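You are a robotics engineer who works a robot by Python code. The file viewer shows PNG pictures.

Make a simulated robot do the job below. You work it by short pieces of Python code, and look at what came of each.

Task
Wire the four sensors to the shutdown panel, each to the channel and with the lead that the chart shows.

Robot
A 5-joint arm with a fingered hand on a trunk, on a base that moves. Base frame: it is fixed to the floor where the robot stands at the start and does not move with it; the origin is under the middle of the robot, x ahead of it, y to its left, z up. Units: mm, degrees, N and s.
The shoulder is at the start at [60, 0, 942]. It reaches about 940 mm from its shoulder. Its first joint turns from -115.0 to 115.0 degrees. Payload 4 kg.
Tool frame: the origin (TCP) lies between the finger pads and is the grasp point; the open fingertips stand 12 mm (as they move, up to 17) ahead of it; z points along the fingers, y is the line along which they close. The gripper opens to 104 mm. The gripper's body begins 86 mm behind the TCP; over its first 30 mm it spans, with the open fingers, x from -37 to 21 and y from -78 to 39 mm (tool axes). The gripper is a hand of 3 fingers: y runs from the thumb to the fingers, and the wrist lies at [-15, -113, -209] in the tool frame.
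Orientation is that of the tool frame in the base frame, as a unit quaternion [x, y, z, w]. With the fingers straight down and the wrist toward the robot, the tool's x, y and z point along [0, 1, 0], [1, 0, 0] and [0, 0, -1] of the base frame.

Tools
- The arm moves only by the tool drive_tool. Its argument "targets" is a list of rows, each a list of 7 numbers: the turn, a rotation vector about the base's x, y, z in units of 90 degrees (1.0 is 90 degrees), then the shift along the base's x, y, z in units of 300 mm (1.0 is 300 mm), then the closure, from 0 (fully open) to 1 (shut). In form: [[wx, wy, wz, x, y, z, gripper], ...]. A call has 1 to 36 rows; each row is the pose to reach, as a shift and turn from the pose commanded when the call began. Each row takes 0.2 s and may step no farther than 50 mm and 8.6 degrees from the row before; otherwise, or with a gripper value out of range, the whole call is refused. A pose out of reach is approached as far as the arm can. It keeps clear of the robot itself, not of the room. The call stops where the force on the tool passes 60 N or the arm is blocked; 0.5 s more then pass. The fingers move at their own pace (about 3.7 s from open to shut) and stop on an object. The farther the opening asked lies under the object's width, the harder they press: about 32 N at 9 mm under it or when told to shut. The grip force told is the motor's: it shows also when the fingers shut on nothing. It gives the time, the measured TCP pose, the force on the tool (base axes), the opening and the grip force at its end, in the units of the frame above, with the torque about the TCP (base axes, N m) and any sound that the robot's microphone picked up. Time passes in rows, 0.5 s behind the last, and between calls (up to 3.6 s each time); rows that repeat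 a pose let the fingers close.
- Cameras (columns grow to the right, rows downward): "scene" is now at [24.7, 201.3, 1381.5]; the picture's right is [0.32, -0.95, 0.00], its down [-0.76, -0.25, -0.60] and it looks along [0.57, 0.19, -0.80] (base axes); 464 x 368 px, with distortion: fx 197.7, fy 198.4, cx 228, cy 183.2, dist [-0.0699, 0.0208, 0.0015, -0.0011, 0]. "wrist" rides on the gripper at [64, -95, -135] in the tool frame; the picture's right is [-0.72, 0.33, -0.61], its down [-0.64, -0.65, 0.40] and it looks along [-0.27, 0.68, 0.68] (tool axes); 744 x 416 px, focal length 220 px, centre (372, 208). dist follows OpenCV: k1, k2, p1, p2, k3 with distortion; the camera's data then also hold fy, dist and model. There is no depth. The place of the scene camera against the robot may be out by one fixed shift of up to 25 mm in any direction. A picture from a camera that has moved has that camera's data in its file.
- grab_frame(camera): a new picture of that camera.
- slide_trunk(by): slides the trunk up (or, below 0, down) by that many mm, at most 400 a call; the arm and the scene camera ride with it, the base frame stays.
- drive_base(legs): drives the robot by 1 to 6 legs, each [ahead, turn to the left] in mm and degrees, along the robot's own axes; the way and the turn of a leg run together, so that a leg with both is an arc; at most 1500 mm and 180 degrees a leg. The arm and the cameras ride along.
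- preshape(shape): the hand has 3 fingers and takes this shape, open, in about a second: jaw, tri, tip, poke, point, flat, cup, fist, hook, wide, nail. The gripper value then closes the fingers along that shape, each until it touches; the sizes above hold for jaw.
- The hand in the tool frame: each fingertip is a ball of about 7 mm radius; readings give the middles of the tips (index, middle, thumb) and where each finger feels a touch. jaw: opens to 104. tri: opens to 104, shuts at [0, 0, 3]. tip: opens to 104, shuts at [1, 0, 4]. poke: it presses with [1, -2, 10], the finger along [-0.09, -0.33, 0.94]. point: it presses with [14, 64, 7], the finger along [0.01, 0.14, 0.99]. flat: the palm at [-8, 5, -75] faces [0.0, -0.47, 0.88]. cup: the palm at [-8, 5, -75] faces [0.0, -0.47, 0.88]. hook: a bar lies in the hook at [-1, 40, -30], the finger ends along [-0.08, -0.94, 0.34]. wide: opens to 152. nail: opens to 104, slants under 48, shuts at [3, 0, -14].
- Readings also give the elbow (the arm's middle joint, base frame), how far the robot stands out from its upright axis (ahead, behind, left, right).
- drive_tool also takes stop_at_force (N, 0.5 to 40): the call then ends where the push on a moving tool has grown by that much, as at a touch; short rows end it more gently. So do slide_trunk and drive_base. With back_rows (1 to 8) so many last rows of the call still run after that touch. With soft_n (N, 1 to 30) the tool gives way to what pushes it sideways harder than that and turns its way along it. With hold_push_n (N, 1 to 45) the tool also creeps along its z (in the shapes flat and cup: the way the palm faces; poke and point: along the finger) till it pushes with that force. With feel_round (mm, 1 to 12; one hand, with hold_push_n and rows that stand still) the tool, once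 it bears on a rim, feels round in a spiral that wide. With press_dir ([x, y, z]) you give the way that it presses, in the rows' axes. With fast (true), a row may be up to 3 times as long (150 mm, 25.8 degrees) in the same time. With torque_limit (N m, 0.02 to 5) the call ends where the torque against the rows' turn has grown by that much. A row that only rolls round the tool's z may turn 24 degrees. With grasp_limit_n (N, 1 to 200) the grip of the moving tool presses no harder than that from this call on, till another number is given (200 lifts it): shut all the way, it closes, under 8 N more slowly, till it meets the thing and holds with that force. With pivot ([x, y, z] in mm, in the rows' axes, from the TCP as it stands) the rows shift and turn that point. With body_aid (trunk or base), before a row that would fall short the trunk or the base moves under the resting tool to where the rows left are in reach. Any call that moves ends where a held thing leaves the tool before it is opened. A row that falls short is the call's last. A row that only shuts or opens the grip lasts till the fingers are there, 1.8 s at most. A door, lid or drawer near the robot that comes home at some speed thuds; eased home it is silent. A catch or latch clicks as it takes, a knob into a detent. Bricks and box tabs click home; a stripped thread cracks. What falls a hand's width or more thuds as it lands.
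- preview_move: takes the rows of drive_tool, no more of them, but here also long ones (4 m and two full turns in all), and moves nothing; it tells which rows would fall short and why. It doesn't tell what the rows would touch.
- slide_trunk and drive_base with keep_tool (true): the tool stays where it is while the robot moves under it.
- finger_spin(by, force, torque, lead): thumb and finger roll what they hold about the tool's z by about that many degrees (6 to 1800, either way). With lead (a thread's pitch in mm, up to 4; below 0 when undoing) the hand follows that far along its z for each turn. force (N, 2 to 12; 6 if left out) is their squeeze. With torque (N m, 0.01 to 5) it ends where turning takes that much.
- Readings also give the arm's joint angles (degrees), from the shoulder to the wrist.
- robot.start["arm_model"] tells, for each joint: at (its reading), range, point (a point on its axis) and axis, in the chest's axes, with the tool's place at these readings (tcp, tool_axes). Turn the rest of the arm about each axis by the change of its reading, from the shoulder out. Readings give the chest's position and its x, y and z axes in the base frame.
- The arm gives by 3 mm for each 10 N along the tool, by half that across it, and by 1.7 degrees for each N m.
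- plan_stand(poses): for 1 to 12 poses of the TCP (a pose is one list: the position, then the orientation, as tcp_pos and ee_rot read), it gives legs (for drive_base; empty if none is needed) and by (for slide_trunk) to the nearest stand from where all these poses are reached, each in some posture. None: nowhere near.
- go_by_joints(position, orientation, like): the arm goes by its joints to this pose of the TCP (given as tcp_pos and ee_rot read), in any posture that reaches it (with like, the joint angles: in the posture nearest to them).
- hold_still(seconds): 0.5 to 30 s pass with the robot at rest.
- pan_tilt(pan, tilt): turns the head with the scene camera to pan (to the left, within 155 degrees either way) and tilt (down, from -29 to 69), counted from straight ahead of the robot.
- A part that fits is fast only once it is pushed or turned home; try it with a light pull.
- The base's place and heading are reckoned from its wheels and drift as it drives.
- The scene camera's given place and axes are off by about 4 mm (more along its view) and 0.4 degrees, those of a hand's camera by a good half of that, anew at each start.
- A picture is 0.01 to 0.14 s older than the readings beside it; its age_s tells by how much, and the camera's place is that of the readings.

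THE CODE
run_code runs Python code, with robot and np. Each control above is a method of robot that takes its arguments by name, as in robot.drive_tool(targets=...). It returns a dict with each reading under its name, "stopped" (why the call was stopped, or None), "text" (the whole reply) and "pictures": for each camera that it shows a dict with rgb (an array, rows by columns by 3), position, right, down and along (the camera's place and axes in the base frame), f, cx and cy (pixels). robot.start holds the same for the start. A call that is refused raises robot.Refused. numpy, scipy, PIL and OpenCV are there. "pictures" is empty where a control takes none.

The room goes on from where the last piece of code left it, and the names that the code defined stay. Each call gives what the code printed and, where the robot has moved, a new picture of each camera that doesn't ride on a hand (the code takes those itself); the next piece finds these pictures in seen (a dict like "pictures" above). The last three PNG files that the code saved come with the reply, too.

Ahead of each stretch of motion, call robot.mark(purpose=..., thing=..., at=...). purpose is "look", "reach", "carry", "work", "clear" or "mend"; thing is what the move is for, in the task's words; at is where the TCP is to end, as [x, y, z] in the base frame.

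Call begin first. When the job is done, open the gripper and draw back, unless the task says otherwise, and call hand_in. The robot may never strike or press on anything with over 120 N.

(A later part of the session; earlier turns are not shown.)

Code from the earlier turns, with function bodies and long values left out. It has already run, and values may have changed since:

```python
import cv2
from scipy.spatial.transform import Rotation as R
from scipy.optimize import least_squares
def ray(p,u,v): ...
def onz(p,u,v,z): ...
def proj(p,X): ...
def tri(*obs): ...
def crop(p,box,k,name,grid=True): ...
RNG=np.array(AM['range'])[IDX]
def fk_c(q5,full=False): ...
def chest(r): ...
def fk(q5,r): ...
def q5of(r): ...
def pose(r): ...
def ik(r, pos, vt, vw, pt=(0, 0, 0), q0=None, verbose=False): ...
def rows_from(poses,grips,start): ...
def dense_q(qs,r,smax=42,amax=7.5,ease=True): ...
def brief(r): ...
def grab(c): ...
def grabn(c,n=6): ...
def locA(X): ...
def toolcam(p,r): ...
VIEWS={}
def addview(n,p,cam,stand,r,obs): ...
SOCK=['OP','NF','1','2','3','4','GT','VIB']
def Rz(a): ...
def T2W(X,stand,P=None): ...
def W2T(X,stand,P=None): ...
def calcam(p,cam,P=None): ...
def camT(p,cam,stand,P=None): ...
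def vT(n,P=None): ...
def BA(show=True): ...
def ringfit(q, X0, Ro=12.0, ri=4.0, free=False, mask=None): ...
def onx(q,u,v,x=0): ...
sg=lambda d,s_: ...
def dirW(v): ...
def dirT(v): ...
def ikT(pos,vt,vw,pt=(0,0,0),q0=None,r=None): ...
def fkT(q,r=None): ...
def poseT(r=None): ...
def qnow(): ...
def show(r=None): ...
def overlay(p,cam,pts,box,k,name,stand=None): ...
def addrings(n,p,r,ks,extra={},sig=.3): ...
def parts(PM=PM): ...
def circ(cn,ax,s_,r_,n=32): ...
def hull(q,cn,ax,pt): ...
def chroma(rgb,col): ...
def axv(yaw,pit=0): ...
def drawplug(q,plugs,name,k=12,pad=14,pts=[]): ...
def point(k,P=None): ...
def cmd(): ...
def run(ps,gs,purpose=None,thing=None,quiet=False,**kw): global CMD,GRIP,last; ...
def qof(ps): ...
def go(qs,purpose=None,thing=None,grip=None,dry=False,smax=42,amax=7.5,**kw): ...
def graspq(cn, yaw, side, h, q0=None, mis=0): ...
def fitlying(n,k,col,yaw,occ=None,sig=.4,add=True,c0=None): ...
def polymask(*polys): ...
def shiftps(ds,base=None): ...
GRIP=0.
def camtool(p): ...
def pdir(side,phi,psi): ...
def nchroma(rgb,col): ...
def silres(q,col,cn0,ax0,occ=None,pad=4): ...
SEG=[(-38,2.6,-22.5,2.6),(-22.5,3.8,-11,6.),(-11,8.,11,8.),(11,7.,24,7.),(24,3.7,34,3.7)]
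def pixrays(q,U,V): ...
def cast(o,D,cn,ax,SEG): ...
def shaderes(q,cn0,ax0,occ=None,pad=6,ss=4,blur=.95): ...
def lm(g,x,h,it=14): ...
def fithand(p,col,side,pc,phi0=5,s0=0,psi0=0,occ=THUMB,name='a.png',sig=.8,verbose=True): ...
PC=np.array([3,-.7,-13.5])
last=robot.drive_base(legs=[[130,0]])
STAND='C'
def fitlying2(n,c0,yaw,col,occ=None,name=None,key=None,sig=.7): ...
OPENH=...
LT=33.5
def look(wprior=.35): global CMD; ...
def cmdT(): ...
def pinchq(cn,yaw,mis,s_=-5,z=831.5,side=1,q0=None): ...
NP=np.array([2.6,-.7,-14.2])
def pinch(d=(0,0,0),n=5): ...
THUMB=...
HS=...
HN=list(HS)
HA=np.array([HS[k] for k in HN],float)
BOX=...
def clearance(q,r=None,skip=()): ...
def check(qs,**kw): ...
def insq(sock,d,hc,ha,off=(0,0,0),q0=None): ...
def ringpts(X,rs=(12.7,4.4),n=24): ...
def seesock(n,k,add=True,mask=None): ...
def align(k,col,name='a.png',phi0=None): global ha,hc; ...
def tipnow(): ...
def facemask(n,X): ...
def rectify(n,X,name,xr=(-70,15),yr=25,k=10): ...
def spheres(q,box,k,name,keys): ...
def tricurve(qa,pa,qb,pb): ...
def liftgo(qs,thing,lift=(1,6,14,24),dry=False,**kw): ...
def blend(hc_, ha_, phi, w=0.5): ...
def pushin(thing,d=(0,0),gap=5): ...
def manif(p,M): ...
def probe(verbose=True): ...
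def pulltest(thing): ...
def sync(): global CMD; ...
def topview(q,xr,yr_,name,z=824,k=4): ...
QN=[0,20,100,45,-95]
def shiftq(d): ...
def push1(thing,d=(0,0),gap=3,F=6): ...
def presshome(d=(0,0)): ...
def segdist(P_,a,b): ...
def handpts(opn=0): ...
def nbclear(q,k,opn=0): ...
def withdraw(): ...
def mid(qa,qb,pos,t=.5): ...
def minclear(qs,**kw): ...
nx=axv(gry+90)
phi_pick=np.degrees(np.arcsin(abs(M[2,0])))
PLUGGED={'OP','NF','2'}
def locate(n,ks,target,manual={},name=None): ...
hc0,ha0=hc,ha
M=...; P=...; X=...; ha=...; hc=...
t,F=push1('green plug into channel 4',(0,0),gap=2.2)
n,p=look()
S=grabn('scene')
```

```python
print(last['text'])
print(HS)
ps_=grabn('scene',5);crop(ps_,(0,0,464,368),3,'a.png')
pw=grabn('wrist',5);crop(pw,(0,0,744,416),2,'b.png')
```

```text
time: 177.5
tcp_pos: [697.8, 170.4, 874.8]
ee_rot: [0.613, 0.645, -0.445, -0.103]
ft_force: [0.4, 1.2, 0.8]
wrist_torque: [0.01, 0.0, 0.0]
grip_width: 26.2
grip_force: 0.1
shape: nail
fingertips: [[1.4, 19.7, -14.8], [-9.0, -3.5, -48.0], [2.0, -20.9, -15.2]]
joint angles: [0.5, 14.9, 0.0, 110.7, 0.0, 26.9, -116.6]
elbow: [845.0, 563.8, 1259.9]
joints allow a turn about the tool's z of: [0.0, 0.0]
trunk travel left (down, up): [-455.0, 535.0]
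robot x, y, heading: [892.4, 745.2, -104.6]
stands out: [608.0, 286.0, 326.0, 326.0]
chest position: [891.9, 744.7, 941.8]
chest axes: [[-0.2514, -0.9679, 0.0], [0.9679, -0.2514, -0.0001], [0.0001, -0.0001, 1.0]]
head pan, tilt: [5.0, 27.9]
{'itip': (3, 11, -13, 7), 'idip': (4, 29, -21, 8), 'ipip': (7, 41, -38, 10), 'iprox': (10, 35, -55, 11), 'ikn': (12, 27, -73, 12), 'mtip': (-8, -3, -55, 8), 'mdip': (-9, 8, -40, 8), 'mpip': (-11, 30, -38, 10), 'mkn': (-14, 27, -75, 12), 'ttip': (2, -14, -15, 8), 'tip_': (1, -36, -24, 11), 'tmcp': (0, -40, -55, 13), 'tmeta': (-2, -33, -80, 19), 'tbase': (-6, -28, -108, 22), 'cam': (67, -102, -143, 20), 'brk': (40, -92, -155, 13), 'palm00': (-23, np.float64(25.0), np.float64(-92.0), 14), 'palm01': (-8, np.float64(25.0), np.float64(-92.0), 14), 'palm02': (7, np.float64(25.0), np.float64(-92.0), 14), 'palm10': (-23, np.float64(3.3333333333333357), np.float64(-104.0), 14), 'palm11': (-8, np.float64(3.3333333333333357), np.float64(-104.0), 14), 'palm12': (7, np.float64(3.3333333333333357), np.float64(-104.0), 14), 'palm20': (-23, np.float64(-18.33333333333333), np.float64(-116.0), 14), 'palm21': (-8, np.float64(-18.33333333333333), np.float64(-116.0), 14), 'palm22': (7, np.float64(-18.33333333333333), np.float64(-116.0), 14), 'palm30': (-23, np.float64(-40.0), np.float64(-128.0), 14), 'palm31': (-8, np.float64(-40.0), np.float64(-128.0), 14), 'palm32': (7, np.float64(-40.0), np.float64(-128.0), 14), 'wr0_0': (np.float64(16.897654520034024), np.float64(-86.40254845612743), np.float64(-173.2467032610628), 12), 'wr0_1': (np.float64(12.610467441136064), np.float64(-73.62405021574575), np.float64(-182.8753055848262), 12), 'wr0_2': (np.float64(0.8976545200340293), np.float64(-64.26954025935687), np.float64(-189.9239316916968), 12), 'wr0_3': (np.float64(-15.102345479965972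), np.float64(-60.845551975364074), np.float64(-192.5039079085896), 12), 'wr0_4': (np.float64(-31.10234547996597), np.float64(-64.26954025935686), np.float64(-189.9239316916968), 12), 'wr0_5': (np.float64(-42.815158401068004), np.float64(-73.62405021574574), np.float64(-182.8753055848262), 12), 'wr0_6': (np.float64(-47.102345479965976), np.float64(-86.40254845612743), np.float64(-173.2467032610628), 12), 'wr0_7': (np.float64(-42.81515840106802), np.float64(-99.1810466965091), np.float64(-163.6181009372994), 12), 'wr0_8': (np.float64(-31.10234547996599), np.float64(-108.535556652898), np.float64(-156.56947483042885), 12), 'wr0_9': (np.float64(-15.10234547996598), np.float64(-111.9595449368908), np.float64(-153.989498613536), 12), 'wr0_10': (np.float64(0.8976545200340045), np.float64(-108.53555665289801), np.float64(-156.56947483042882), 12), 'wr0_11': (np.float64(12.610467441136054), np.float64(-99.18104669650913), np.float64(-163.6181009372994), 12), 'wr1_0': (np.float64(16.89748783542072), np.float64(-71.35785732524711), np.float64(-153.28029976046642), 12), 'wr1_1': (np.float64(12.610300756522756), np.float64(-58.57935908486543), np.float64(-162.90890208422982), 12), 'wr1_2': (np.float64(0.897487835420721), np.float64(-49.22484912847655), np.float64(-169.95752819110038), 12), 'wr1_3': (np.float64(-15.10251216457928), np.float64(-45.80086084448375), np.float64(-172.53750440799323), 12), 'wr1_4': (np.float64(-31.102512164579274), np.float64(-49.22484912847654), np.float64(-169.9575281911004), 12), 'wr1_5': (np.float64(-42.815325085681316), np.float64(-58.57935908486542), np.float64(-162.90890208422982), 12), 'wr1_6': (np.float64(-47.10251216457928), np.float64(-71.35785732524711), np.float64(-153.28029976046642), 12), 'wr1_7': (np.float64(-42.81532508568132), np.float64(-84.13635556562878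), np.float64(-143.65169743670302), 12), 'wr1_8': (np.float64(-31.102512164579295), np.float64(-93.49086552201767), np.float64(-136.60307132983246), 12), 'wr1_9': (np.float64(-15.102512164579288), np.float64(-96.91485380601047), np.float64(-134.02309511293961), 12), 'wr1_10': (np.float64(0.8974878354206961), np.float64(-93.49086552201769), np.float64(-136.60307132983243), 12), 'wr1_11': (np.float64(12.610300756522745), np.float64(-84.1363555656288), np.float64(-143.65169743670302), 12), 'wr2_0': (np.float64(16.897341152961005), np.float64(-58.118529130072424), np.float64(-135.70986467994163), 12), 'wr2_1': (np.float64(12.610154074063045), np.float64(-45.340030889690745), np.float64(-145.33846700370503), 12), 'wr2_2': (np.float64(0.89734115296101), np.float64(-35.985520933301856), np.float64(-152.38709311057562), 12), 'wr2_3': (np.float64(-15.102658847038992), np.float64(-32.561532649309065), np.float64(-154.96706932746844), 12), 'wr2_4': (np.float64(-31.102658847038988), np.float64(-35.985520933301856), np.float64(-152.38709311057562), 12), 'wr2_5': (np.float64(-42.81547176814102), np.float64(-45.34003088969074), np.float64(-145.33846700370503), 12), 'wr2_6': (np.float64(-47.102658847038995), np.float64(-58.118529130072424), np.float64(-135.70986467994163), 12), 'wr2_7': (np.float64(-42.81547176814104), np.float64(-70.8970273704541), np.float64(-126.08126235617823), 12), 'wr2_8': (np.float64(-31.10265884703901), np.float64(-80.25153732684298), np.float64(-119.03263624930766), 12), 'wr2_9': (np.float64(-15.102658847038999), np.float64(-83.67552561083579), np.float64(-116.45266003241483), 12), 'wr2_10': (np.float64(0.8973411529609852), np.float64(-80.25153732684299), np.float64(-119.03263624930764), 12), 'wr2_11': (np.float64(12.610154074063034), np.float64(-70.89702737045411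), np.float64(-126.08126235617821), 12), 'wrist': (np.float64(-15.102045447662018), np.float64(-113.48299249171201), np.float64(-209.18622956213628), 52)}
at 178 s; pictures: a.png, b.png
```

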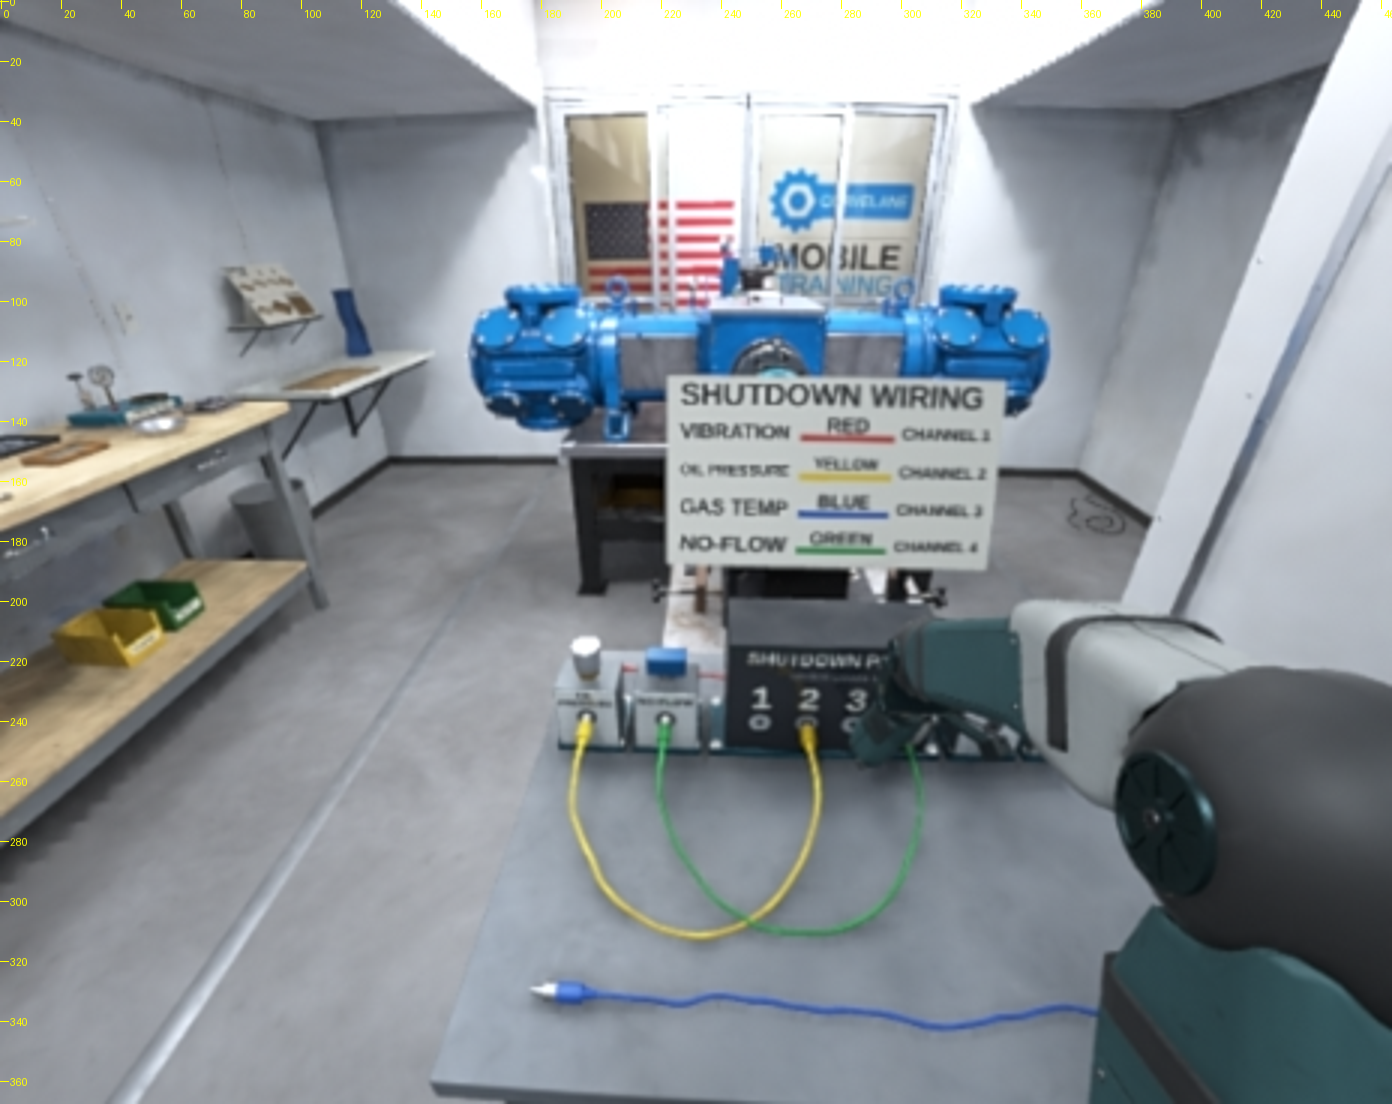

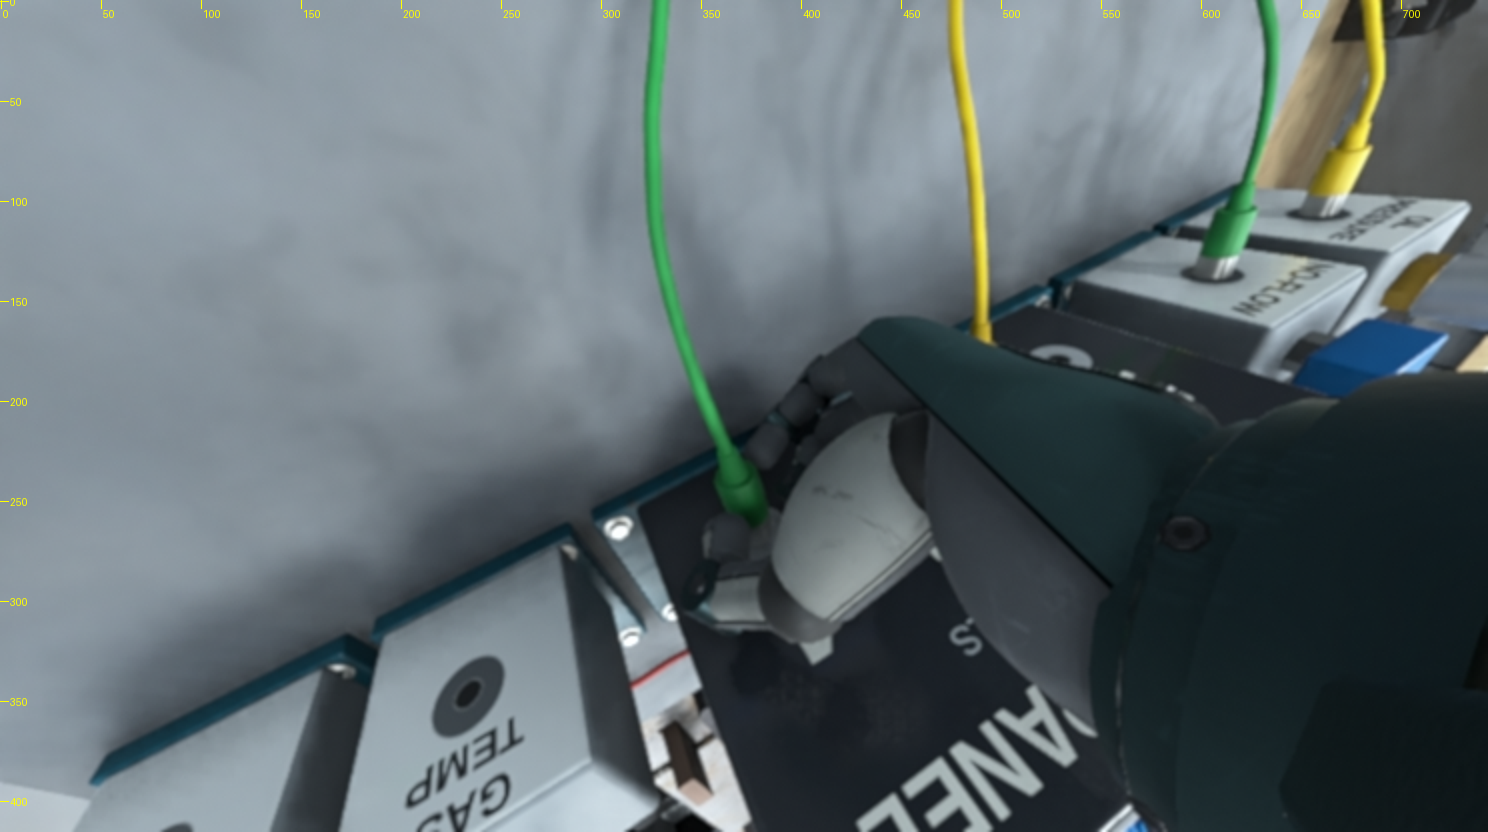

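```python
print(RNG)
import io,contextlib
def fake(dz=0,back=0,left=0):
    r=dict(last);c,C=chest(last);r['chest position']=c+dirW([-back,left,dz]);return r
def trial(cn,yaw,mis,side,sock,nbs,dz=0,back=0,left=0,s_=-6,dz2=None):
    global last
    sv=last
    try:
        last=fake(dz,back,left);buf=io.StringIO()
        with contextlib.redirect_stdout(buf):
            az=np.degrees(np.arctan2(cn[1]+8-left,cn[0]+576+back))
            q=pinchq(np.array(cn,float),yaw,mis,s_=s_,side=side,q0=[az,10,130,30,az])
            qh=pinchq(np.array(cn,float),yaw,mis,s_=s_,side=side,q0=q,z=900)
        p,M=fkT(q);a=M.T@axv(yaw+mis);h=PC-s_*a;phi=np.degrees(np.arctan2(a[2],abs(a[0])))
        tc=clearance(q,skip=[k for k in BOX if k!='table'])
        print(f'dz{dz} back{back} mis{mis} q',np.round(q),'hover',np.round(qh),'phi',round(phi,1),buf.getvalue().replace('\n',' ')[:30])
        if sock:
            last=sv;last=fake(dz if dz2 is None else dz2,back,left)
            qi=insq(sock,-10.5,h,a,q0=None if side>0 else QN)
            print('    ins',np.round(qi),[(float(a_),b,c) for a_,b,c in clearance(qi)[:2]],{k:nbclear(qi,k) for k in nbs})
    finally: last=sv
for dz in(0,150,250,330):
    for mis in(0,-5,5):
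        trial([-290,271,828],90,mis,1,'3','24',dz=dz)
```

```text
[[-112.  112.]
 [ -18.  155.]
 [   2.  147.]
 [-115.  115.]
 [-172.  172.]]
dz0 back0 mis0 q [-44.   2. 147. -14.  51.] hover [-44. -12. 147.  -4.  53.] phi 33.3 IK residual 36.3 [-43.57   1.7
    ins [  0.  12. 118.  22. 106.] [(21.1, 'panel', 'itip'), (38.7, 'table', 'idip')] {'2': ['26.9 ttip1.0', '29.7 ttip1.0', '32.7 ttip1.0'], '4': ['-3.6 ipip0.25', '-7.3 ipip0.75', '-3.9 ipip0.75']}
dz0 back0 mis-5 q [-43.   3. 147. -16.  55.] hover [-43. -11. 147.  -5.  57.] phi 36.3 IK residual 48.5 [-42.89   2.6
    ins [  0.  11. 121.  17. 107.] [(20.8, 'panel', 'itip'), (38.4, 'table', 'mpip')] {'2': ['26.9 ttip1.0', '29.4 ttip1.0', '32.2 ttip1.0'], '4': ['-2.9 ipip0.25', '-7.5 ipip0.75', '-4.7 ipip1.0']}
dz0 back0 mis5 q [-44.   1. 147. -12.  46.] hover [-45. -12. 147.  -2.  48.] phi 30.0 IK residual 25.2 [-44.16   0.8
    ins [  0.  13. 116.  27. 105.] [(21.4, 'panel', 'itip'), (39.0, 'table', 'idip')] {'2': ['26.9 ttip1.0', '29.8 ttip1.0', '33.0 ttip1.0'], '4': ['-4.6 ipip0.25', '-7.1 ipip0.75', '-2.8 ipip0.75']}
dz150 back0 mis0 q [-45.  45. 147. -66.  58.] hover [-44.  22. 147. -35.  52.] phi 43.8 IK residual 17.4 [-44.98  44.8
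    ins [ -0.  31. 126. -11. 118.] [(21.6, 'panel', 'itip'), (34.4, 'table', 'mpip')] {'2': ['28.6 ttip1.0', '31.5 ttip1.0', '34.5 ttip1.0'], '4': ['5.2 ipip0.25', '-2.3 ipip0.75', '-5.1 iprox0.25']}
dz150 back0 mis-5 q [-46.  59. 147. -95.  73.] hover [ -47.   61.  147. -115.   88.] phi 63.0 IK residual 8.3 [-45.72  58.75
    ins [ -2.  34. 131. -30. 140.] [(21.8, 'panel', 'itip'), (22.6, 'table', 'ipip')] {'2': ['33.6 ttip0.75', '36.6 ttip0.75', '39.8 ttip0.75'], '4': ['22.9 ipip0.5', '17.4 ipip1.0', '0.7 iprox1.0']}
dz150 back0 mis5 q [-45.  38. 147. -53.  49.] hover [-44.  20. 147. -31.  46.] phi 34.4 IK residual 12.6 [-44.81  38.2
    ins [  0.  31. 121.   1. 110.] [(21.6, 'panel', 'itip'), (38.0, 'table', 'idip')] {'2': ['27.5 ttip1.0', '30.4 ttip1.0', '33.6 ttip1.0'], '4': ['-1.1 ipip0.25', '-7.0 ipip0.75', '-4.5 ipip0.75']}
dz250 back0 mis0 q [-45.  66. 138. -79.  58.] hover [-45.  51. 147. -73.  58.] phi 44.4 
    ins [ -0.  48. 121. -23. 119.] [(21.7, 'panel', 'itip'), (34.0, 'table', 'mpip')] {'2': ['28.8 ttip1.0', '31.6 ttip1.0', '34.7 ttip1.0'], '4': ['5.9 ipip0.25', '-1.6 ipip0.75', '-5.1 iprox0.25']}
dz250 back0 mis-5 q [-45.  74. 136. -94.  68.] hover [-45.  60. 145. -90.  68.] phi 56.7 
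    ins [ -1.  51. 124. -37. 131.] [(21.6, 'panel', 'itip'), (27.0, 'table', 'mpip')] {'2': ['31.5 ttip0.75', '34.4 ttip0.75', '37.3 ttip1.0'], '4': ['16.0 ipip0.5', '9.7 ipip1.0', '-5.2 iprox1.0']}
dz250 back0 mis5 q [-45.  61. 139. -70.  50.] hover [-45.  46. 147. -62.  50.] phi 35.9 
    ins [ -0.  47. 118. -13. 111.] [(21.7, 'panel', 'itip'), (37.6, 'table', 'idip')] {'2': ['27.7 ttip1.0', '30.6 ttip1.0', '33.9 ttip1.0'], '4': ['0.3 ipip0.25', '-6.7 ipip0.75', '-4.6 ipip1.0']}
dz330 back0 mis0 q [-45.  80. 127. -82.  58.] hover [-45.  68. 137. -80.  58.] phi 44.4 
    ins [ -0.  62. 114. -30. 119.] [(21.7, 'panel', 'itip'), (34.0, 'table', 'mpip')] {'2': ['28.8 ttip1.0', '31.6 ttip1.0', '34.7 ttip1.0'], '4': ['5.9 ipip0.25', '-1.6 ipip0.75', '-5.1 iprox0.25']}
dz330 back0 mis-5 q [-45.  88. 123. -94.  68.] hover [-45.  76. 134. -94.  68.] phi 56.7 
    ins [ -1.  65. 116. -43. 131.] [(21.6, 'panel', 'itip'), (27.0, 'table', 'mpip')] {'2': ['31.5 ttip0.75', '34.4 ttip0.75', '37.3 ttip1.0'], '4': ['16.0 ipip0.5', '9.7 ipip1.0', '-5.3 iprox1.0']}
dz330 back0 mis5 q [-45.  76. 128. -73.  50.] hover [-45.  63. 138. -70.  50.] phi 35.9 
    ins [ -0.  60. 112. -20. 111.] [(21.7, 'panel', 'itip'), (37.6, 'table', 'idip')] {'2': ['27.7 ttip1.0', '30.6 ttip1.0', '33.9 ttip1.0'], '4': ['0.3 ipip0.25', '-6.7 ipip0.75', '-4.6 ipip1.0']}
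at 178 s; pictures: none, as the robot has not moved
```

```python
def posefor(cn,yaw,mis,side,dz,z=831.5,s_=-6):
    global last
    sv=last
    try:
        last=fake(dz);az=np.degrees(np.arctan2(cn[1]+8,cn[0]+576))
        q=pinchq(np.array(cn,float),yaw,mis,s_=s_,side=side,q0=[-az,60,130,-60,az],z=z);p,M=fk(q,last)
        a=fkT(q)[1].T@axv(yaw+mis);c,C=chest(last);jp=fk_c(q,True)[2]
        print(np.round(q),'phi',round(np.degrees(np.arctan2(a[2],abs(a[0]))),1),'elbow,wrist',[np.round(W2T(c+C@jp[i],STAND)) for i in(2,3)])
        pT,MT=fkT(q);pts=HA[:,:3]@MT.T+pT;h=pts[:,2]-HA[:,3]-820;o=np.argsort(h);seen_=[];print([(HN[i],round(h[i],1)) for i in o if HN[i] not in seen_ and not seen_.append(HN[i])][:9])
    finally:last=sv
    return [*p,*R.from_matrix(M).as_quat()]
for mis in(0,-2):
    P_=[posefor([-290,271,828],90,mis,1,280,z) for z in(831.5,900)]
    print(robot.plan_stand(poses=P_)['text'])
for mis in(0,-5,5):
    P_=[posefor([-292,-313,828],-90,mis,-1,280,z) for z in(831.5,900)]
    print(robot.plan_stand(poses=P_)['text'])
```

```text
[-45.  72. 134. -81.  58.] phi 44.4 elbow,wrist [array([-315.,  198., 1294.]), array([-403.,  116.,  958.])]
[('ttip', np.float64(3.7)), ('itip', np.float64(3.9)), ('tip_', np.float64(6.4)), ('mpip', np.float64(9.0)), ('idip', np.float64(9.3)), ('mdip', np.float64(13.8)), ('ipip', np.float64(21.6)), ('mtip', np.float64(25.2)), ('tmcp', np.float64(25.8))]
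[-45.  58. 143. -76.  58.] phi 44.4 elbow,wrist [array([-334.,  180., 1371.]), array([-403.,  116., 1027.])]
[('ttip', np.float64(72.2)), ('itip', np.float64(72.4)), ('tip_', np.float64(74.9)), ('mpip', np.float64(77.5)), ('idip', np.float64(77.8)), ('mdip', np.float64(82.3)), ('ipip', np.float64(90.1)), ('mtip', np.float64(93.7)), ('tmcp', np.float64(94.3))]
legs: [[0.0, 45.0], [-106.1, 0.0], [0.0, -45.0]]
by: 0.0
[-45.  74. 133. -86.  62.] phi 48.7 elbow,wrist [array([-312.,  200., 1279.]), array([-408.,  111.,  947.])]
[('ttip', np.float64(3.6)), ('itip', np.float64(4.0)), ('tip_', np.float64(5.8)), ('mpip', np.float64(7.0)), ('idip', np.float64(9.0)), ('mdip', np.float64(11.8)), ('ipip', np.float64(20.5)), ('mtip', np.float64(22.5)), ('tmcp', np.float64(23.5))]
[-45.  61. 143. -82.  62.] phi 48.7 elbow,wrist [array([-329.,  185., 1355.]), array([-408.,  111., 1015.])]
[('ttip', np.float64(72.1)), ('itip', np.float64(72.5)), ('tip_', np.float64(74.3)), ('mpip', np.float64(75.5)), ('idip', np.float64(77.5)), ('mdip', np.float64(80.3)), ('ipip', np.float64(89.0)), ('mtip', np.float64(91.0)), ('tmcp', np.float64(92.0))]
legs: [[0.0, 45.0], [-106.1, 0.0], [0.0, -45.0]]
by: 0.0
[ 42.  68. 137. -81. -60.] phi 46.5 elbow,wrist [array([-323., -257., 1316.]), array([-405., -178.,  979.])]
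[('itip', np.float64(3.4)), ('ttip', np.float64(4.5)), ('idip', np.float64(7.2)), ('tip_', np.float64(8.4)), ('ipip', np.float64(14.7)), ('iprox', np.float64(23.2)), ('mpip', np.float64(27.7)), ('tmcp', np.float64(28.5)), ('mdip', np.float64(29.7))]
[ 42.  53. 146. -76. -60.] phi 46.5 elbow,wrist [array([-347., -234., 1394.]), array([-405., -178., 1047.])]
[('itip', np.float64(71.9)), ('ttip', np.float64(73.0)), ('idip', np.float64(75.7)), ('tip_', np.float64(76.9)), ('ipip', np.float64(83.2)), ('iprox', np.float64(91.7)), ('mpip', np.float64(96.2)), ('tmcp', np.float64(97.0)), ('mdip', np.float64(98.2))]
legs: [[0.0, -45.0], [-106.1, 0.0], [0.0, 45.0]]
by: 0.0
[ 42.  63. 137. -72. -53.] phi 38.4 elbow,wrist [array([-331., -254., 1340.]), array([-395., -190.,  995.])]
[('itip', np.float64(3.3)), ('ttip', np.float64(4.5)), ('idip', np.float64(8.0)), ('tip_', np.float64(9.2)), ('ipip', np.float64(17.4)), ('iprox', np.float64(27.9)), ('mpip', np.float64(28.6)), ('mdip', np.float64(30.9)), ('tmcp', np.float64(32.1))]
[ 42.  49. 145. -65. -53.] phi 38.4 elbow,wrist [array([-359., -226., 1417.]), array([-395., -190., 1064.])]
[('itip', np.float64(71.8)), ('ttip', np.float64(73.0)), ('idip', np.float64(76.5)), ('tip_', np.float64(77.7)), ('ipip', np.float64(85.9)), ('iprox', np.float64(96.4)), ('mpip', np.float64(97.1)), ('mdip', np.float64(99.4)), ('tmcp', np.float64(100.6))]
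legs: [[0.0, -45.0], [-106.1, 0.0], [0.0, 45.0]]
by: 0.0
[ 41.  74. 135. -94. -69.] phi 57.7 elbow,wrist [array([-314., -260., 1277.]), array([-418., -162.,  951.])]
[('itip', np.float64(3.5)), ('ttip', np.float64(4.4)), ('idip', np.float64(6.0)), ('cam', np.float64(6.0)), ('tip_', np.float64(7.1)), ('ipip', np.float64(10.5)), ('iprox', np.float64(16.1)), ('tmcp', np.float64(22.5)), ('ikn', np.float64(23.0))]
[ 41.  61. 145. -90. -69.] phi 57.7 elbow,wrist [array([-330., -245., 1355.]), array([-418., -162., 1019.])]
[('itip', np.float64(72.0)), ('ttip', np.float64(72.9)), ('idip', np.float64(74.5)), ('cam', np.float64(74.5)), ('tip_', np.float64(75.6)), ('ipip', np.float64(79.0)), ('iprox', np.float64(84.6)), ('tmcp', np.float64(91.0)), ('ikn', np.float64(91.5))]
legs: []
by: 300.0
at 178 s; pictures: scene
```

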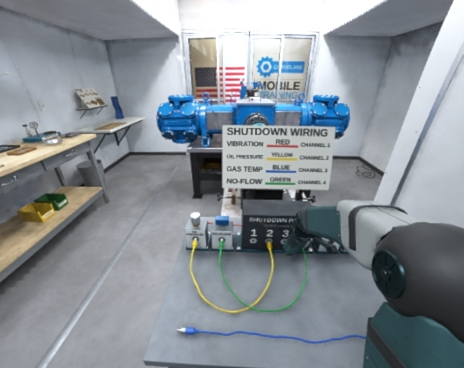

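```python
def prevpose(P_):
    p=np.array(P_[:3]);M=R.from_quat(P_[3:]).as_matrix();p0,M0=cmd()
    r=robot.preview_move(targets=[[*(R.from_matrix(M@M0.T).as_rotvec()/(np.pi/2)),*((p-p0)/300),GRIP]]);print(r['text'][:900])
sync()
for z in(831.5,890):prevpose(posefor([-290,271,828],90,-1,1,300,z))
```

```text
edges [-2.71875, 3.03125] centre 0.15625 cmd-measured (T) [array([-0.87,  0.41,  0.57]), array([-0.79,  0.51,  1.93]), array([-0.75,  0.68,  1.41])]
[-45.  76. 131. -84.  60.] phi 46.5 elbow,wrist [array([-311.,  201., 1285.]), array([-405.,  113.,  953.])]
[('ttip', np.float64(3.6)), ('itip', np.float64(4.0)), ('tip_', np.float64(6.1)), ('mpip', np.float64(8.0)), ('idip', np.float64(9.2)), ('mdip', np.float64(12.9)), ('ipip', np.float64(21.1)), ('mtip', np.float64(23.9)), ('tmcp', np.float64(24.7))]
would fall short: row 1 (row 1: the arm can't take that pose from this posture; short by 412.0 mm and 131.0 degrees; the last pose is in reach with the trunk moved by 200.0 mm; with body_aid the robot looks for a place from which the rows are in reach)
fingertips at the last pose, as now bent (base frame): [[1101.0, 340.0, 831.0], [1075.0, 371.0, 846.0], [1110.0, 380.0, 832.0]]
[-45.  65. 139. -81.  60.] phi 46.5 elbow,wrist [array([-322.,  191., 1349.]), array([-405.,  113., 1011.])]
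[('ttip', np.float64(62.1)), ('itip', np.float64(62.5)), ('tip_', np.float64(64.6)), ('mpip', np.float64(66.5)), ('idip', np.float64(67.7)), ('mdip', np.float64(71.4)), ('ipip', np.float64(79.6)), ('mtip', np.float64(82.4)), ('tmcp', np.float64(83.2))]
would fall short: row 1 (row 1: the arm can't take that pose from this posture; short by 409.0 mm and 131.0 degrees; the last pose is in reach with the trunk moved by 250.0 mm; with body_aid the robot looks for a place from which the rows are in reach)
fingertips at the last pose, as now bent (base frame): [[1101.0, 340.0, 890.0], [1075.0, 371.0, 905.0], [1110.0, 380.0, 890.0]]
at 178 s; pictures: scene
```

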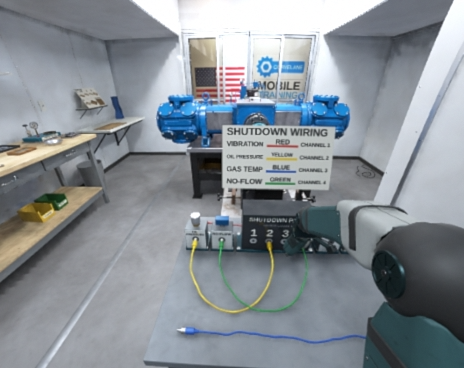

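```python
qu=withdraw()
pu,Mu=fkT(qu)
qb=qu.copy();qb[4]+=22
qb=mid(qb,qb,[-75,-62,945])
print(qu,qb,fkT(qb)[0])
if minclear([qu,qb],smax=30)>8:
    go([qu,qb],'clear','green lead in channel 4',smax=30)
    robot.mark(purpose='reach',thing='blue lead, left plug',at=[round(float(x),1) for x in T2W([-290,265,831],STAND)])
    last=robot.slide_trunk(by=300,keep_tool=True);CMD=None;show();print(last['chest position'])
```

```text
edges [-2.71875, 3.03125] centre 0.15625 cmd-measured (T) [array([-0.87,  0.41,  0.57]), array([-0.79,  0.51,  1.93]), array([-0.75,  0.68,  1.41])]
[  -1.25    8.93  113.82   29.74 -115.13] [ -1.29   9.05 104.67  47.3  -86.65] [-69.27 -70.2  934.57]
rows 7 min clearance (np.float64(26.9), 'panel', 'ttip') q range [  -1.29    8.93  104.67   27.44 -116.54] [ -0.11  12.81 113.82  47.3  -86.65]
7 rows; err [ 0.59 -0.31 -0.17] [ 0.11  0.11 -0.29]
tcpT [-68.68 -70.51 934.4 ] F_T [-0.37  0.74  0.1 ] {'stopped': None, 'time': 179.4, 'wrist_torque': [-0.01, 0.02, 0.03], 'grip_width': 25.8, 'grip_force': 0.0, 'fingertips': [[1.4, 19.7, -14.8], [-10.2, -3.7, -47.7], [2.2, -20.1, -15.2]], 'joint angles': [-1.3, 9.1, 0.0, 104.7, 0.0, 47.2, -86.5]}
tcpT [-68.34 -69.31 933.  ] F_T [ 0.58  0.64 -0.4 ] {'stopped': None, 'time': 184.2, 'wrist_torque': [0.0, 0.0, 0.0], 'grip_width': 25.8, 'grip_force': 0.0, 'fingertips': [[1.4, 19.7, -14.8], [-10.2, -3.7, -47.7], [2.2, -20.1, -15.2]], 'joint angles': [-1.3, 41.3, 0.0, 114.6, 0.0, 5.0, -86.6]}
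[892.3, 744.5, 1240.4]
at 184 s; pictures: scene
```

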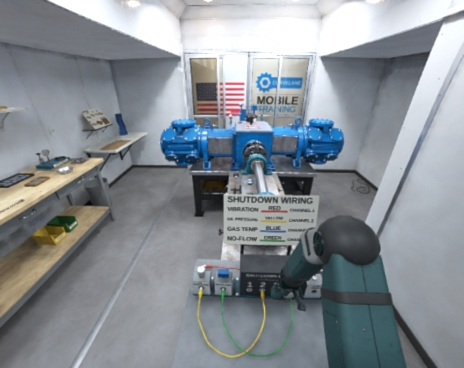

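```python
robot.mark(purpose='look',thing='blue lead',at=[round(float(x),1) for x in pose(last)[0]])
last=robot.pan_tilt(pan=-8,tilt=56);CMD=None
cb=np.array([-290.2,270.8,828]);QB=[-45,70,134,-80,58]
sync()
qh=pinchq(cb,90,-1,s_=-6,z=895,q0=QB);qa=qof(cmd())
qm=mid(qa,qh,[-170,130,965])
check([qm,qh],smax=42)
q_=go([qm,qh],dry=True)
```

```text
edges [-2.90625, 2.90625] centre 0.0 cmd-measured (T) [array([ 0.06, -0.37, -1.06]), array([-0.56, -0.93, -0.76]), array([ 0.71, -0.29, -0.13])]
[ -3.  40. 117.   3. -82.] [-81. -49. 948.] [(51.0, 'panel', 'palm00'), (110.1, 'table', 'idip')]
[ -5.  37. 121.  -1. -72.] [-97. -23. 954.] [(63.7, 'panel', 'palm00'), (117.9, 'table', 'idip')]
[ -8.  36. 125.  -5. -63.] [-115.    3.  956.] [(78.6, 'panel', 'palm00'), (121.8, 'table', 'idip')]
[-11.  34. 129.  -9. -53.] [-134.   27.  955.] [(93.8, 'panel', 'palm00'), (123.6, 'table', 'idip')]
[-14.  34. 132. -13. -44.] [-150.   51.  954.] [(107.8, 'panel', 'palm00'), (123.7, 'table', 'itip')]
[-17.  33. 135. -18. -35.] [-162.   73.  954.] [(119.5, 'panel', 'palm00'), (124.4, 'table', 'itip')]
[-19.  33. 137. -22. -26.] [-170.   96.  956.] [(127.2, 'table', 'itip'), (127.9, 'panel', 'palm00')]
[-22.  33. 138. -27. -17.] [-171.  119.  961.] [(129.6, 'panel', 'mpip'), (132.9, 'table', 'itip')]
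[-24.  33. 138. -31.  -9.] [-169.  143.  968.] [(128.6, 'panel', 'mpip'), (141.0, 'table', 'itip')]
[-26.  34. 139. -36.  -1.] [-169.  167.  972.] [(133.1, 'panel', 'mpip'), (144.0, 'table', 'ttip')]
[-29.  36. 139. -41.   7.] [-174.  189.  972.] [(142.9, 'table', 'ttip'), (143.2, 'panel', 'mpip')]
[-31.  38. 139. -47.  15.] [-183.  210.  967.] [(137.9, 'table', 'ttip'), (156.5, 'sNF', 'ipip')]
[-34.  42. 140. -52.  23.] [-195.  229.  959.] [(129.3, 'table', 'ttip'), (163.2, 'sNF', 'ipip')]
[-36.  46. 140. -58.  32.] [-211.  244.  947.] [(117.7, 'table', 'ttip'), (172.8, 'sNF', 'ipip')]
[-39.  50. 140. -65.  40.] [-231.  256.  933.] [(103.8, 'table', 'ttip'), (186.5, 'sNF', 'ipip')]
[-41.  56. 140. -71.  48.] [-254.  263.  917.] [(88.7, 'table', 'ttip'), (205.2, 'sNF', 'ipip')]
[-44.  62. 140. -78.  57.] [-279.  266.  901.] [(73.2, 'table', 'ttip'), (228.4, 'sNF', 'ipip')]
[-45.  64. 140. -81.  60.] [-290.  266.  895.] [(67.1, 'table', 'ttip'), (238.8, 'sNF', 'ipip')]
[ -2.6   39.85 116.81   3.15 -81.9 ] [-75.38 -56.97 938.38]
[ -5.42  37.38 121.05  -0.59 -72.31] [-91.94 -30.39 943.84]
[ -8.25  35.56 125.14  -4.59 -62.7 ] [-110.65   -4.68  945.19]
[-11.07  34.31 128.91  -8.83 -53.14] [-129.42   19.97  944.29]
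[-13.86  33.54 132.21 -13.26 -43.71] [-146.18   43.72  942.81]
[-16.58  33.12 134.88 -17.81 -34.51] [-159.05   67.05  942.2 ]
[-19.2   32.95 136.83 -22.4  -25.66] [-166.61   90.54  943.64]
[-21.68  32.9  137.98 -26.92 -17.31] [-168.23  114.74  948.05]
[-24.03  33.02 138.45 -31.37  -9.43] [-165.47  139.83  954.95]
[-26.41  33.91 138.82 -36.11  -1.44] [-165.9   164.77  958.66]
[-28.85  35.65 139.16 -41.21   6.71] [-170.56  188.76  958.18]
[-31.32  38.24 139.47 -46.63  14.98] [-179.38  211.08  953.63]
[-33.81  41.61 139.73 -52.36  23.31] [-192.22  230.97  945.35]
[-36.32  45.72 139.95 -58.39  31.68] [-208.91  247.71  933.94]
[-38.84  50.47 140.12 -64.7   40.06] [-229.14  260.66  920.16]
[-41.37  55.8  140.23 -71.27  48.44] [-252.49  269.25  904.97]
[-43.89  61.62 140.29 -78.1   56.79] [-278.41  273.11  889.4 ]
[-44.9   64.06 140.3  -80.9   60.13] [-289.35  273.26  883.32]
every row is in reach
fingertips at the last pose, as now bent (base frame): [[1101.0, 340.0, 895.0], [1076.0, 371.0, 910.0], [1109.0, 379.0, 896.0]]
at 186 s; pictures: scene
```

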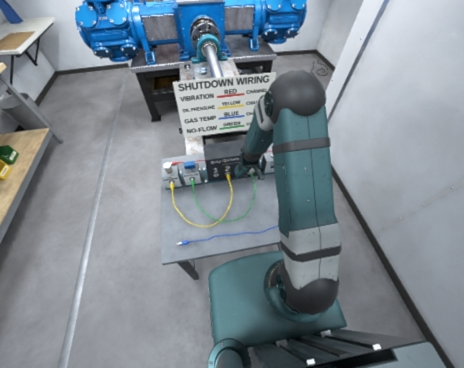

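```python
qm=mid(qa,qh,[-178,125,950])
if minclear([qm,qh])>20:
    go([qm,qh],'reach','blue lead, left plug')
    n,p=look();c,yaw=fitlying2(n,cb,90,'b',OPENH,'a.png');crop(p,(0,0,744,416),2,'b.png');print(c,yaw)
```

```text
rows 18 min clearance (np.float64(52.6), 'panel', 'palm00') q range [-44.9   35.51 116.96 -80.9  -81.84] [ -2.6   64.06 140.3    2.69  60.13]
18 rows; err [ 0.02 -0.17  1.38] [ 0.27  0.2  -0.05]
tcpT [-289.33  273.1   884.7 ] F_T [-0.64 -0.35  0.3 ] {'stopped': None, 'time': 189.5, 'wrist_torque': [-0.02, -0.06, -0.01], 'grip_width': 25.8, 'grip_force': 0.1, 'fingertips': [[1.4, 19.7, -14.8], [-10.2, -3.7, -47.7], [2.2, -20.1, -15.2]], 'joint angles': [-45.0, 63.7, 0.0, 140.6, 0.0, -80.9, 60.3]}
W58 b sil [-284.74  285.69  128.68] shade [-292.42  280.34   87.24] 42
[-292.42  280.34  827.87] 87.23958504433125
at 190 s; pictures: scene, a.png, b.png
```

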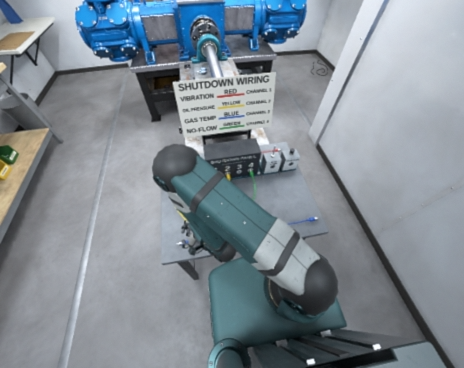

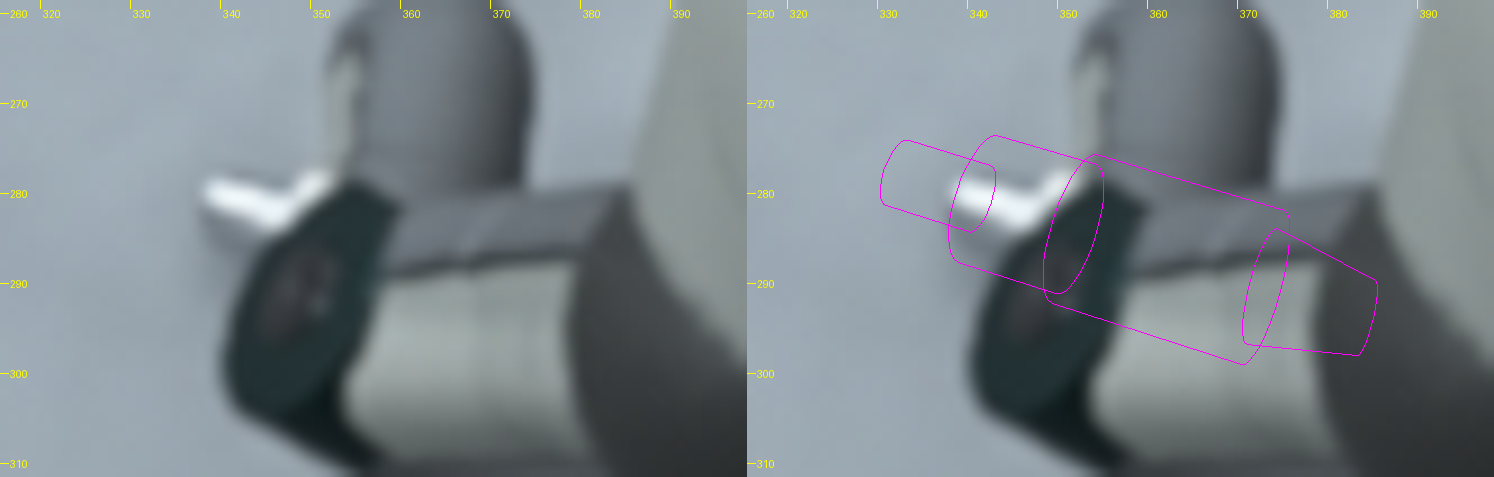

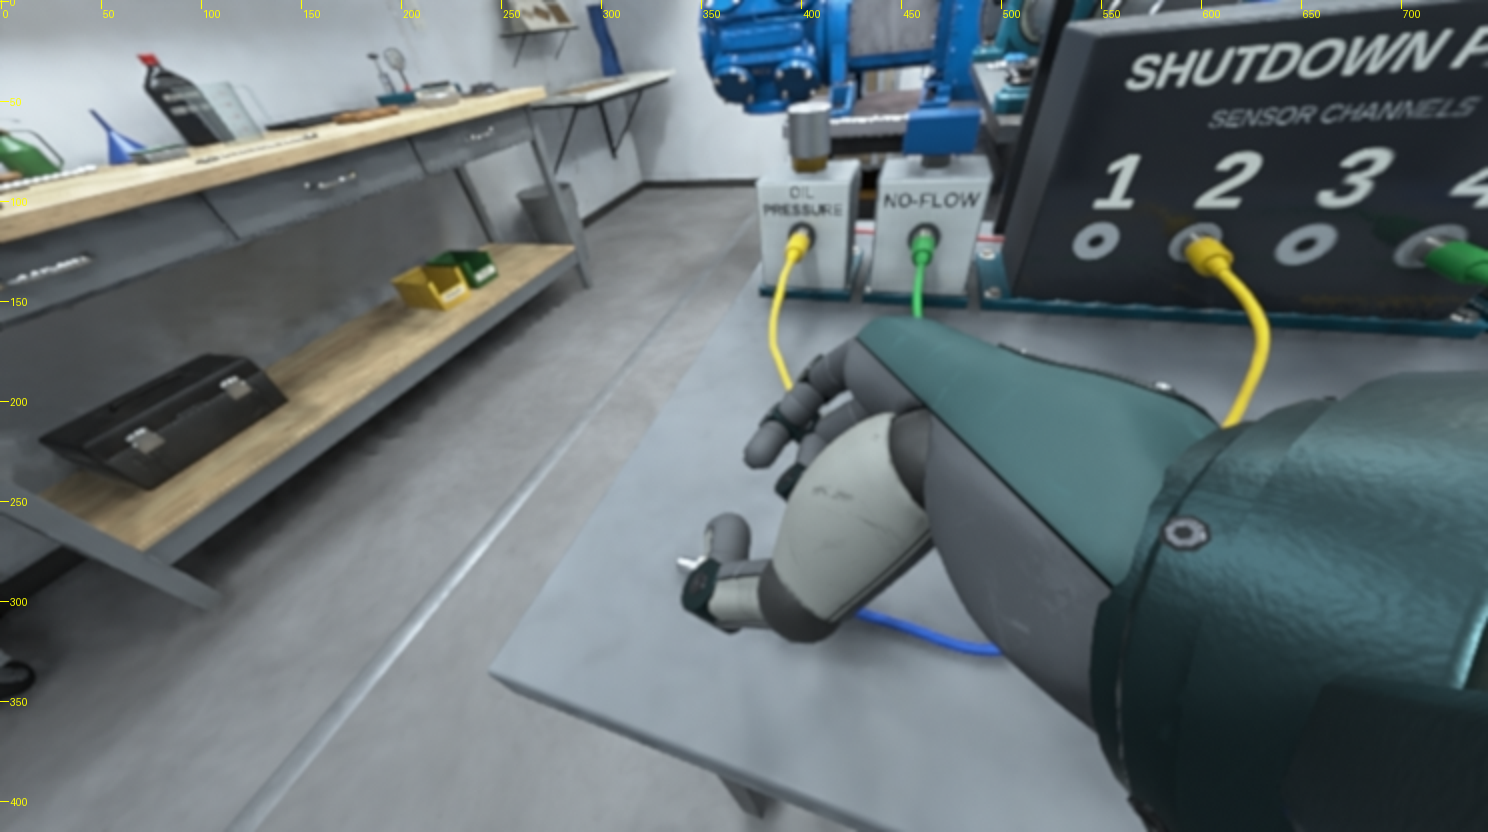

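```python
print(onz(vT(n),339.3,281.5,827.9),proj(vT(n),cb+33.5*axv(90)))
for k in '13':seesock(n,k)
qn=pinchq(cb,90,-1,s_=-6,z=850,q0=QB)
go([qn],'reach','blue lead, left plug',smax=25)
n,p=look();c,yaw=fitlying2(n,cb,90,'b',OPENH,'a.png');crop(p,(270,150,520,350),5,'b.png');print(c,yaw)
```

```text
[-292.83  304.91  827.9 ] [[340.89 279.27]]
socket 1 seen at [ -0.1   87.63 880.17] model [  0.    86.84 880.48] rms 4.1
socket 3 seen at [ -0.37 -28.8  880.1 ] model [  0.   -28.95 880.48] rms 5.5
2 rows; err [0.   1.78 1.19] [0.16 0.04 0.02]
tcpT [-289.35  275.04  839.5 ] F_T [-0.48  0.3  -0.5 ] {'stopped': None, 'time': 190.3, 'wrist_torque': [0.0, -0.01, 0.03], 'grip_width': 25.8, 'grip_force': 0.0, 'fingertips': [[1.4, 19.7, -14.8], [-10.2, -3.7, -47.7], [2.2, -20.1, -15.2]], 'joint angles': [-45.0, 72.4, 0.0, 134.1, 0.0, -83.1, 60.2]}
W59 b sil [-293.24  270.31   88.7 ] shade [-293.64  270.68   88.5 ] 187
[-293.64  270.68  827.87] 88.49586409975464
at 190 s; pictures: scene, a.png, b.png
```

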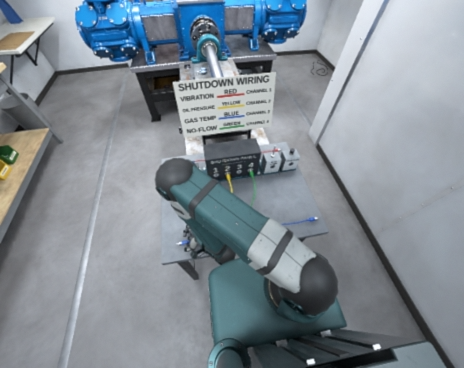

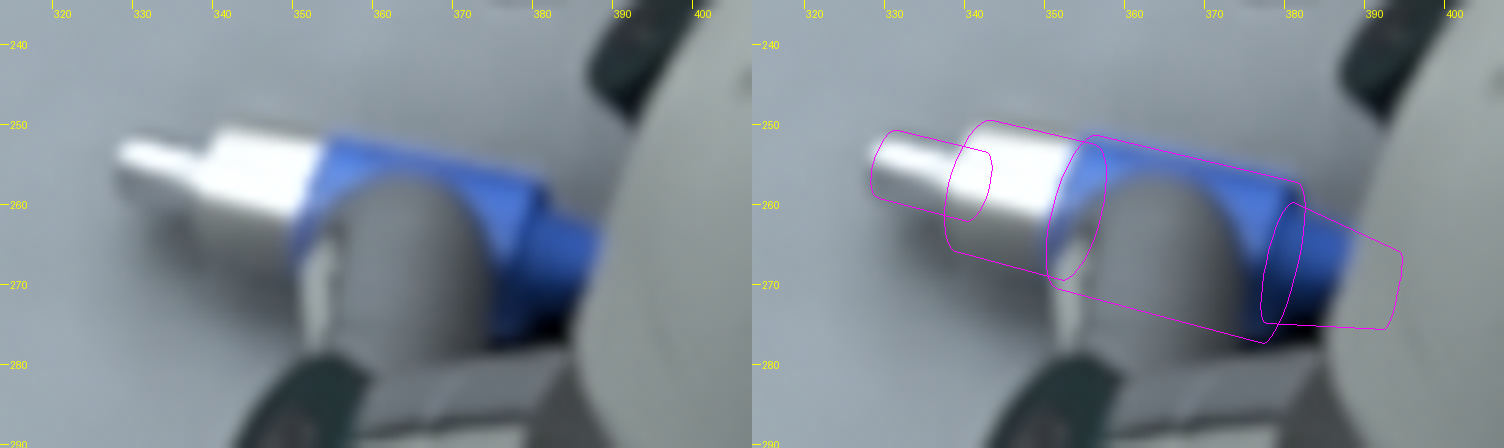

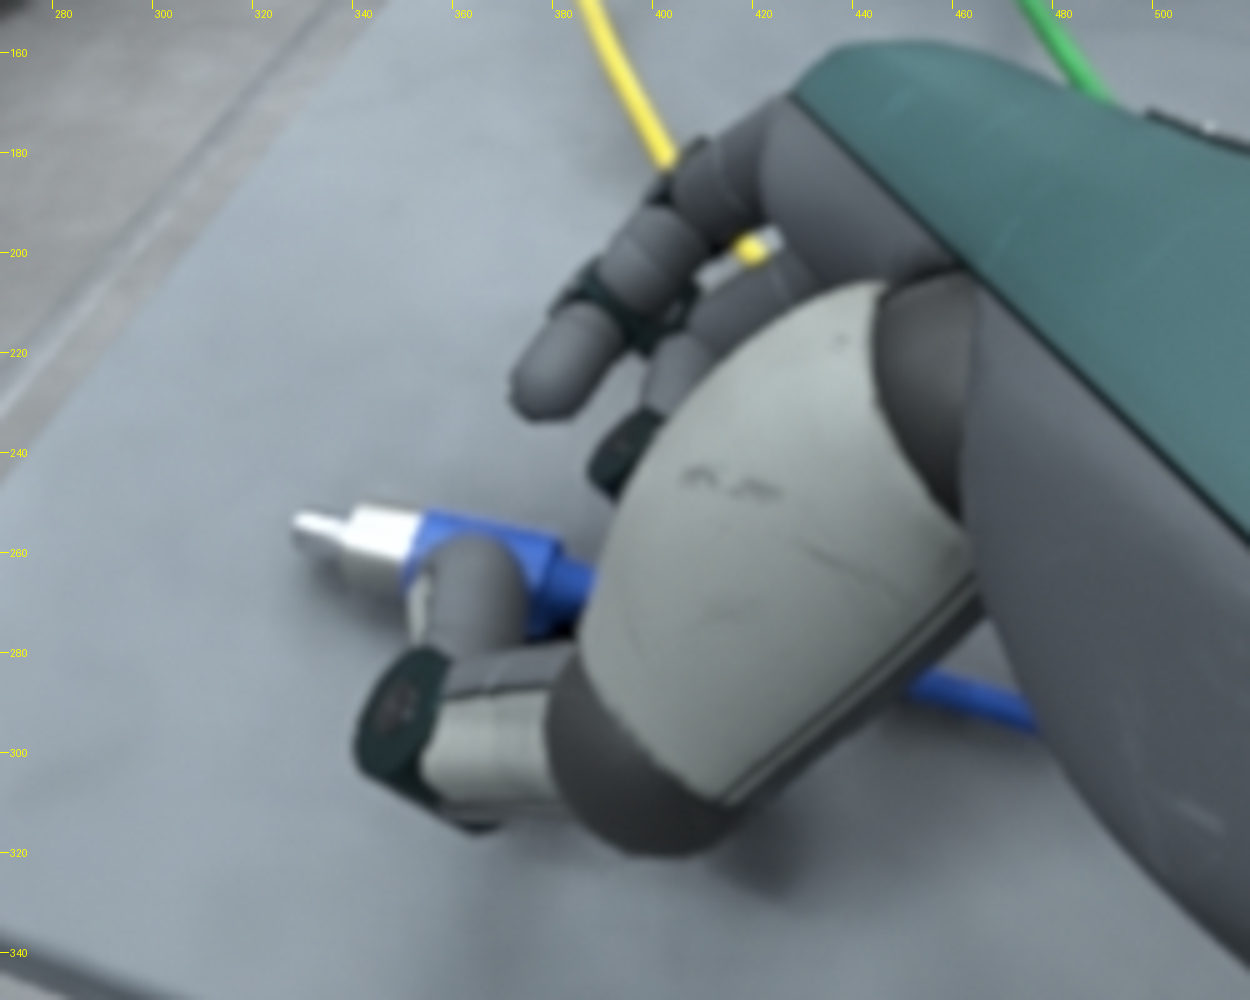

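```python
c=np.array([-293.3,270.6,827.9]);yaw=88.6
qn=pinchq(c,yaw,0,s_=-5.5,q0=QB);a_=fkT(qn)[1].T@axv(yaw);print(qn,np.degrees(np.arctan2(a_[2],a_[0])))
go([pinchq(c,yaw,0,s_=-5.5,z=843,q0=QB),qn],'reach','blue lead, left plug',smax=12)
n,p=look();c2,yaw2=fitlying2(n,c,yaw,'b',OPENH,'a.png');crop(p,(270,150,520,350),5,'b.png')
P,M=cmdT();print('nail point',P+M@NP,'plug',c2,yaw2)
```

```text
[-45.23  77.19 131.01 -85.85  61.48] 47.91996822506101
2 rows; err [ 0.37  0.85 -0.25] [-0.24 -0.28  0.32]
tcpT [-292.15  274.72  819.8 ] F_T [ 0.34 -0.13  2.6 ] {'stopped': None, 'time': 191.1, 'wrist_torque': [0.01, 0.06, 0.0], 'grip_width': 25.8, 'grip_force': 0.1, 'fingertips': [[1.4, 19.7, -14.8], [-9.1, -3.8, -48.6], [2.2, -20.1, -15.2]], 'touch': [None, [-10.8, 1.5, -24.1], None], 'joint angles': [-45.3, 77.0, 0.0, 131.2, 0.0, -85.9, 61.0]}
W60 b sil [-291.09  271.62   83.87] shade [-291.16  272.01   81.48] 612
nail point [-293.36  265.08  831.52] plug [-291.16  272.01  827.87] 81.4777371432264
at 191 s; pictures: scene, a.png, b.png
```

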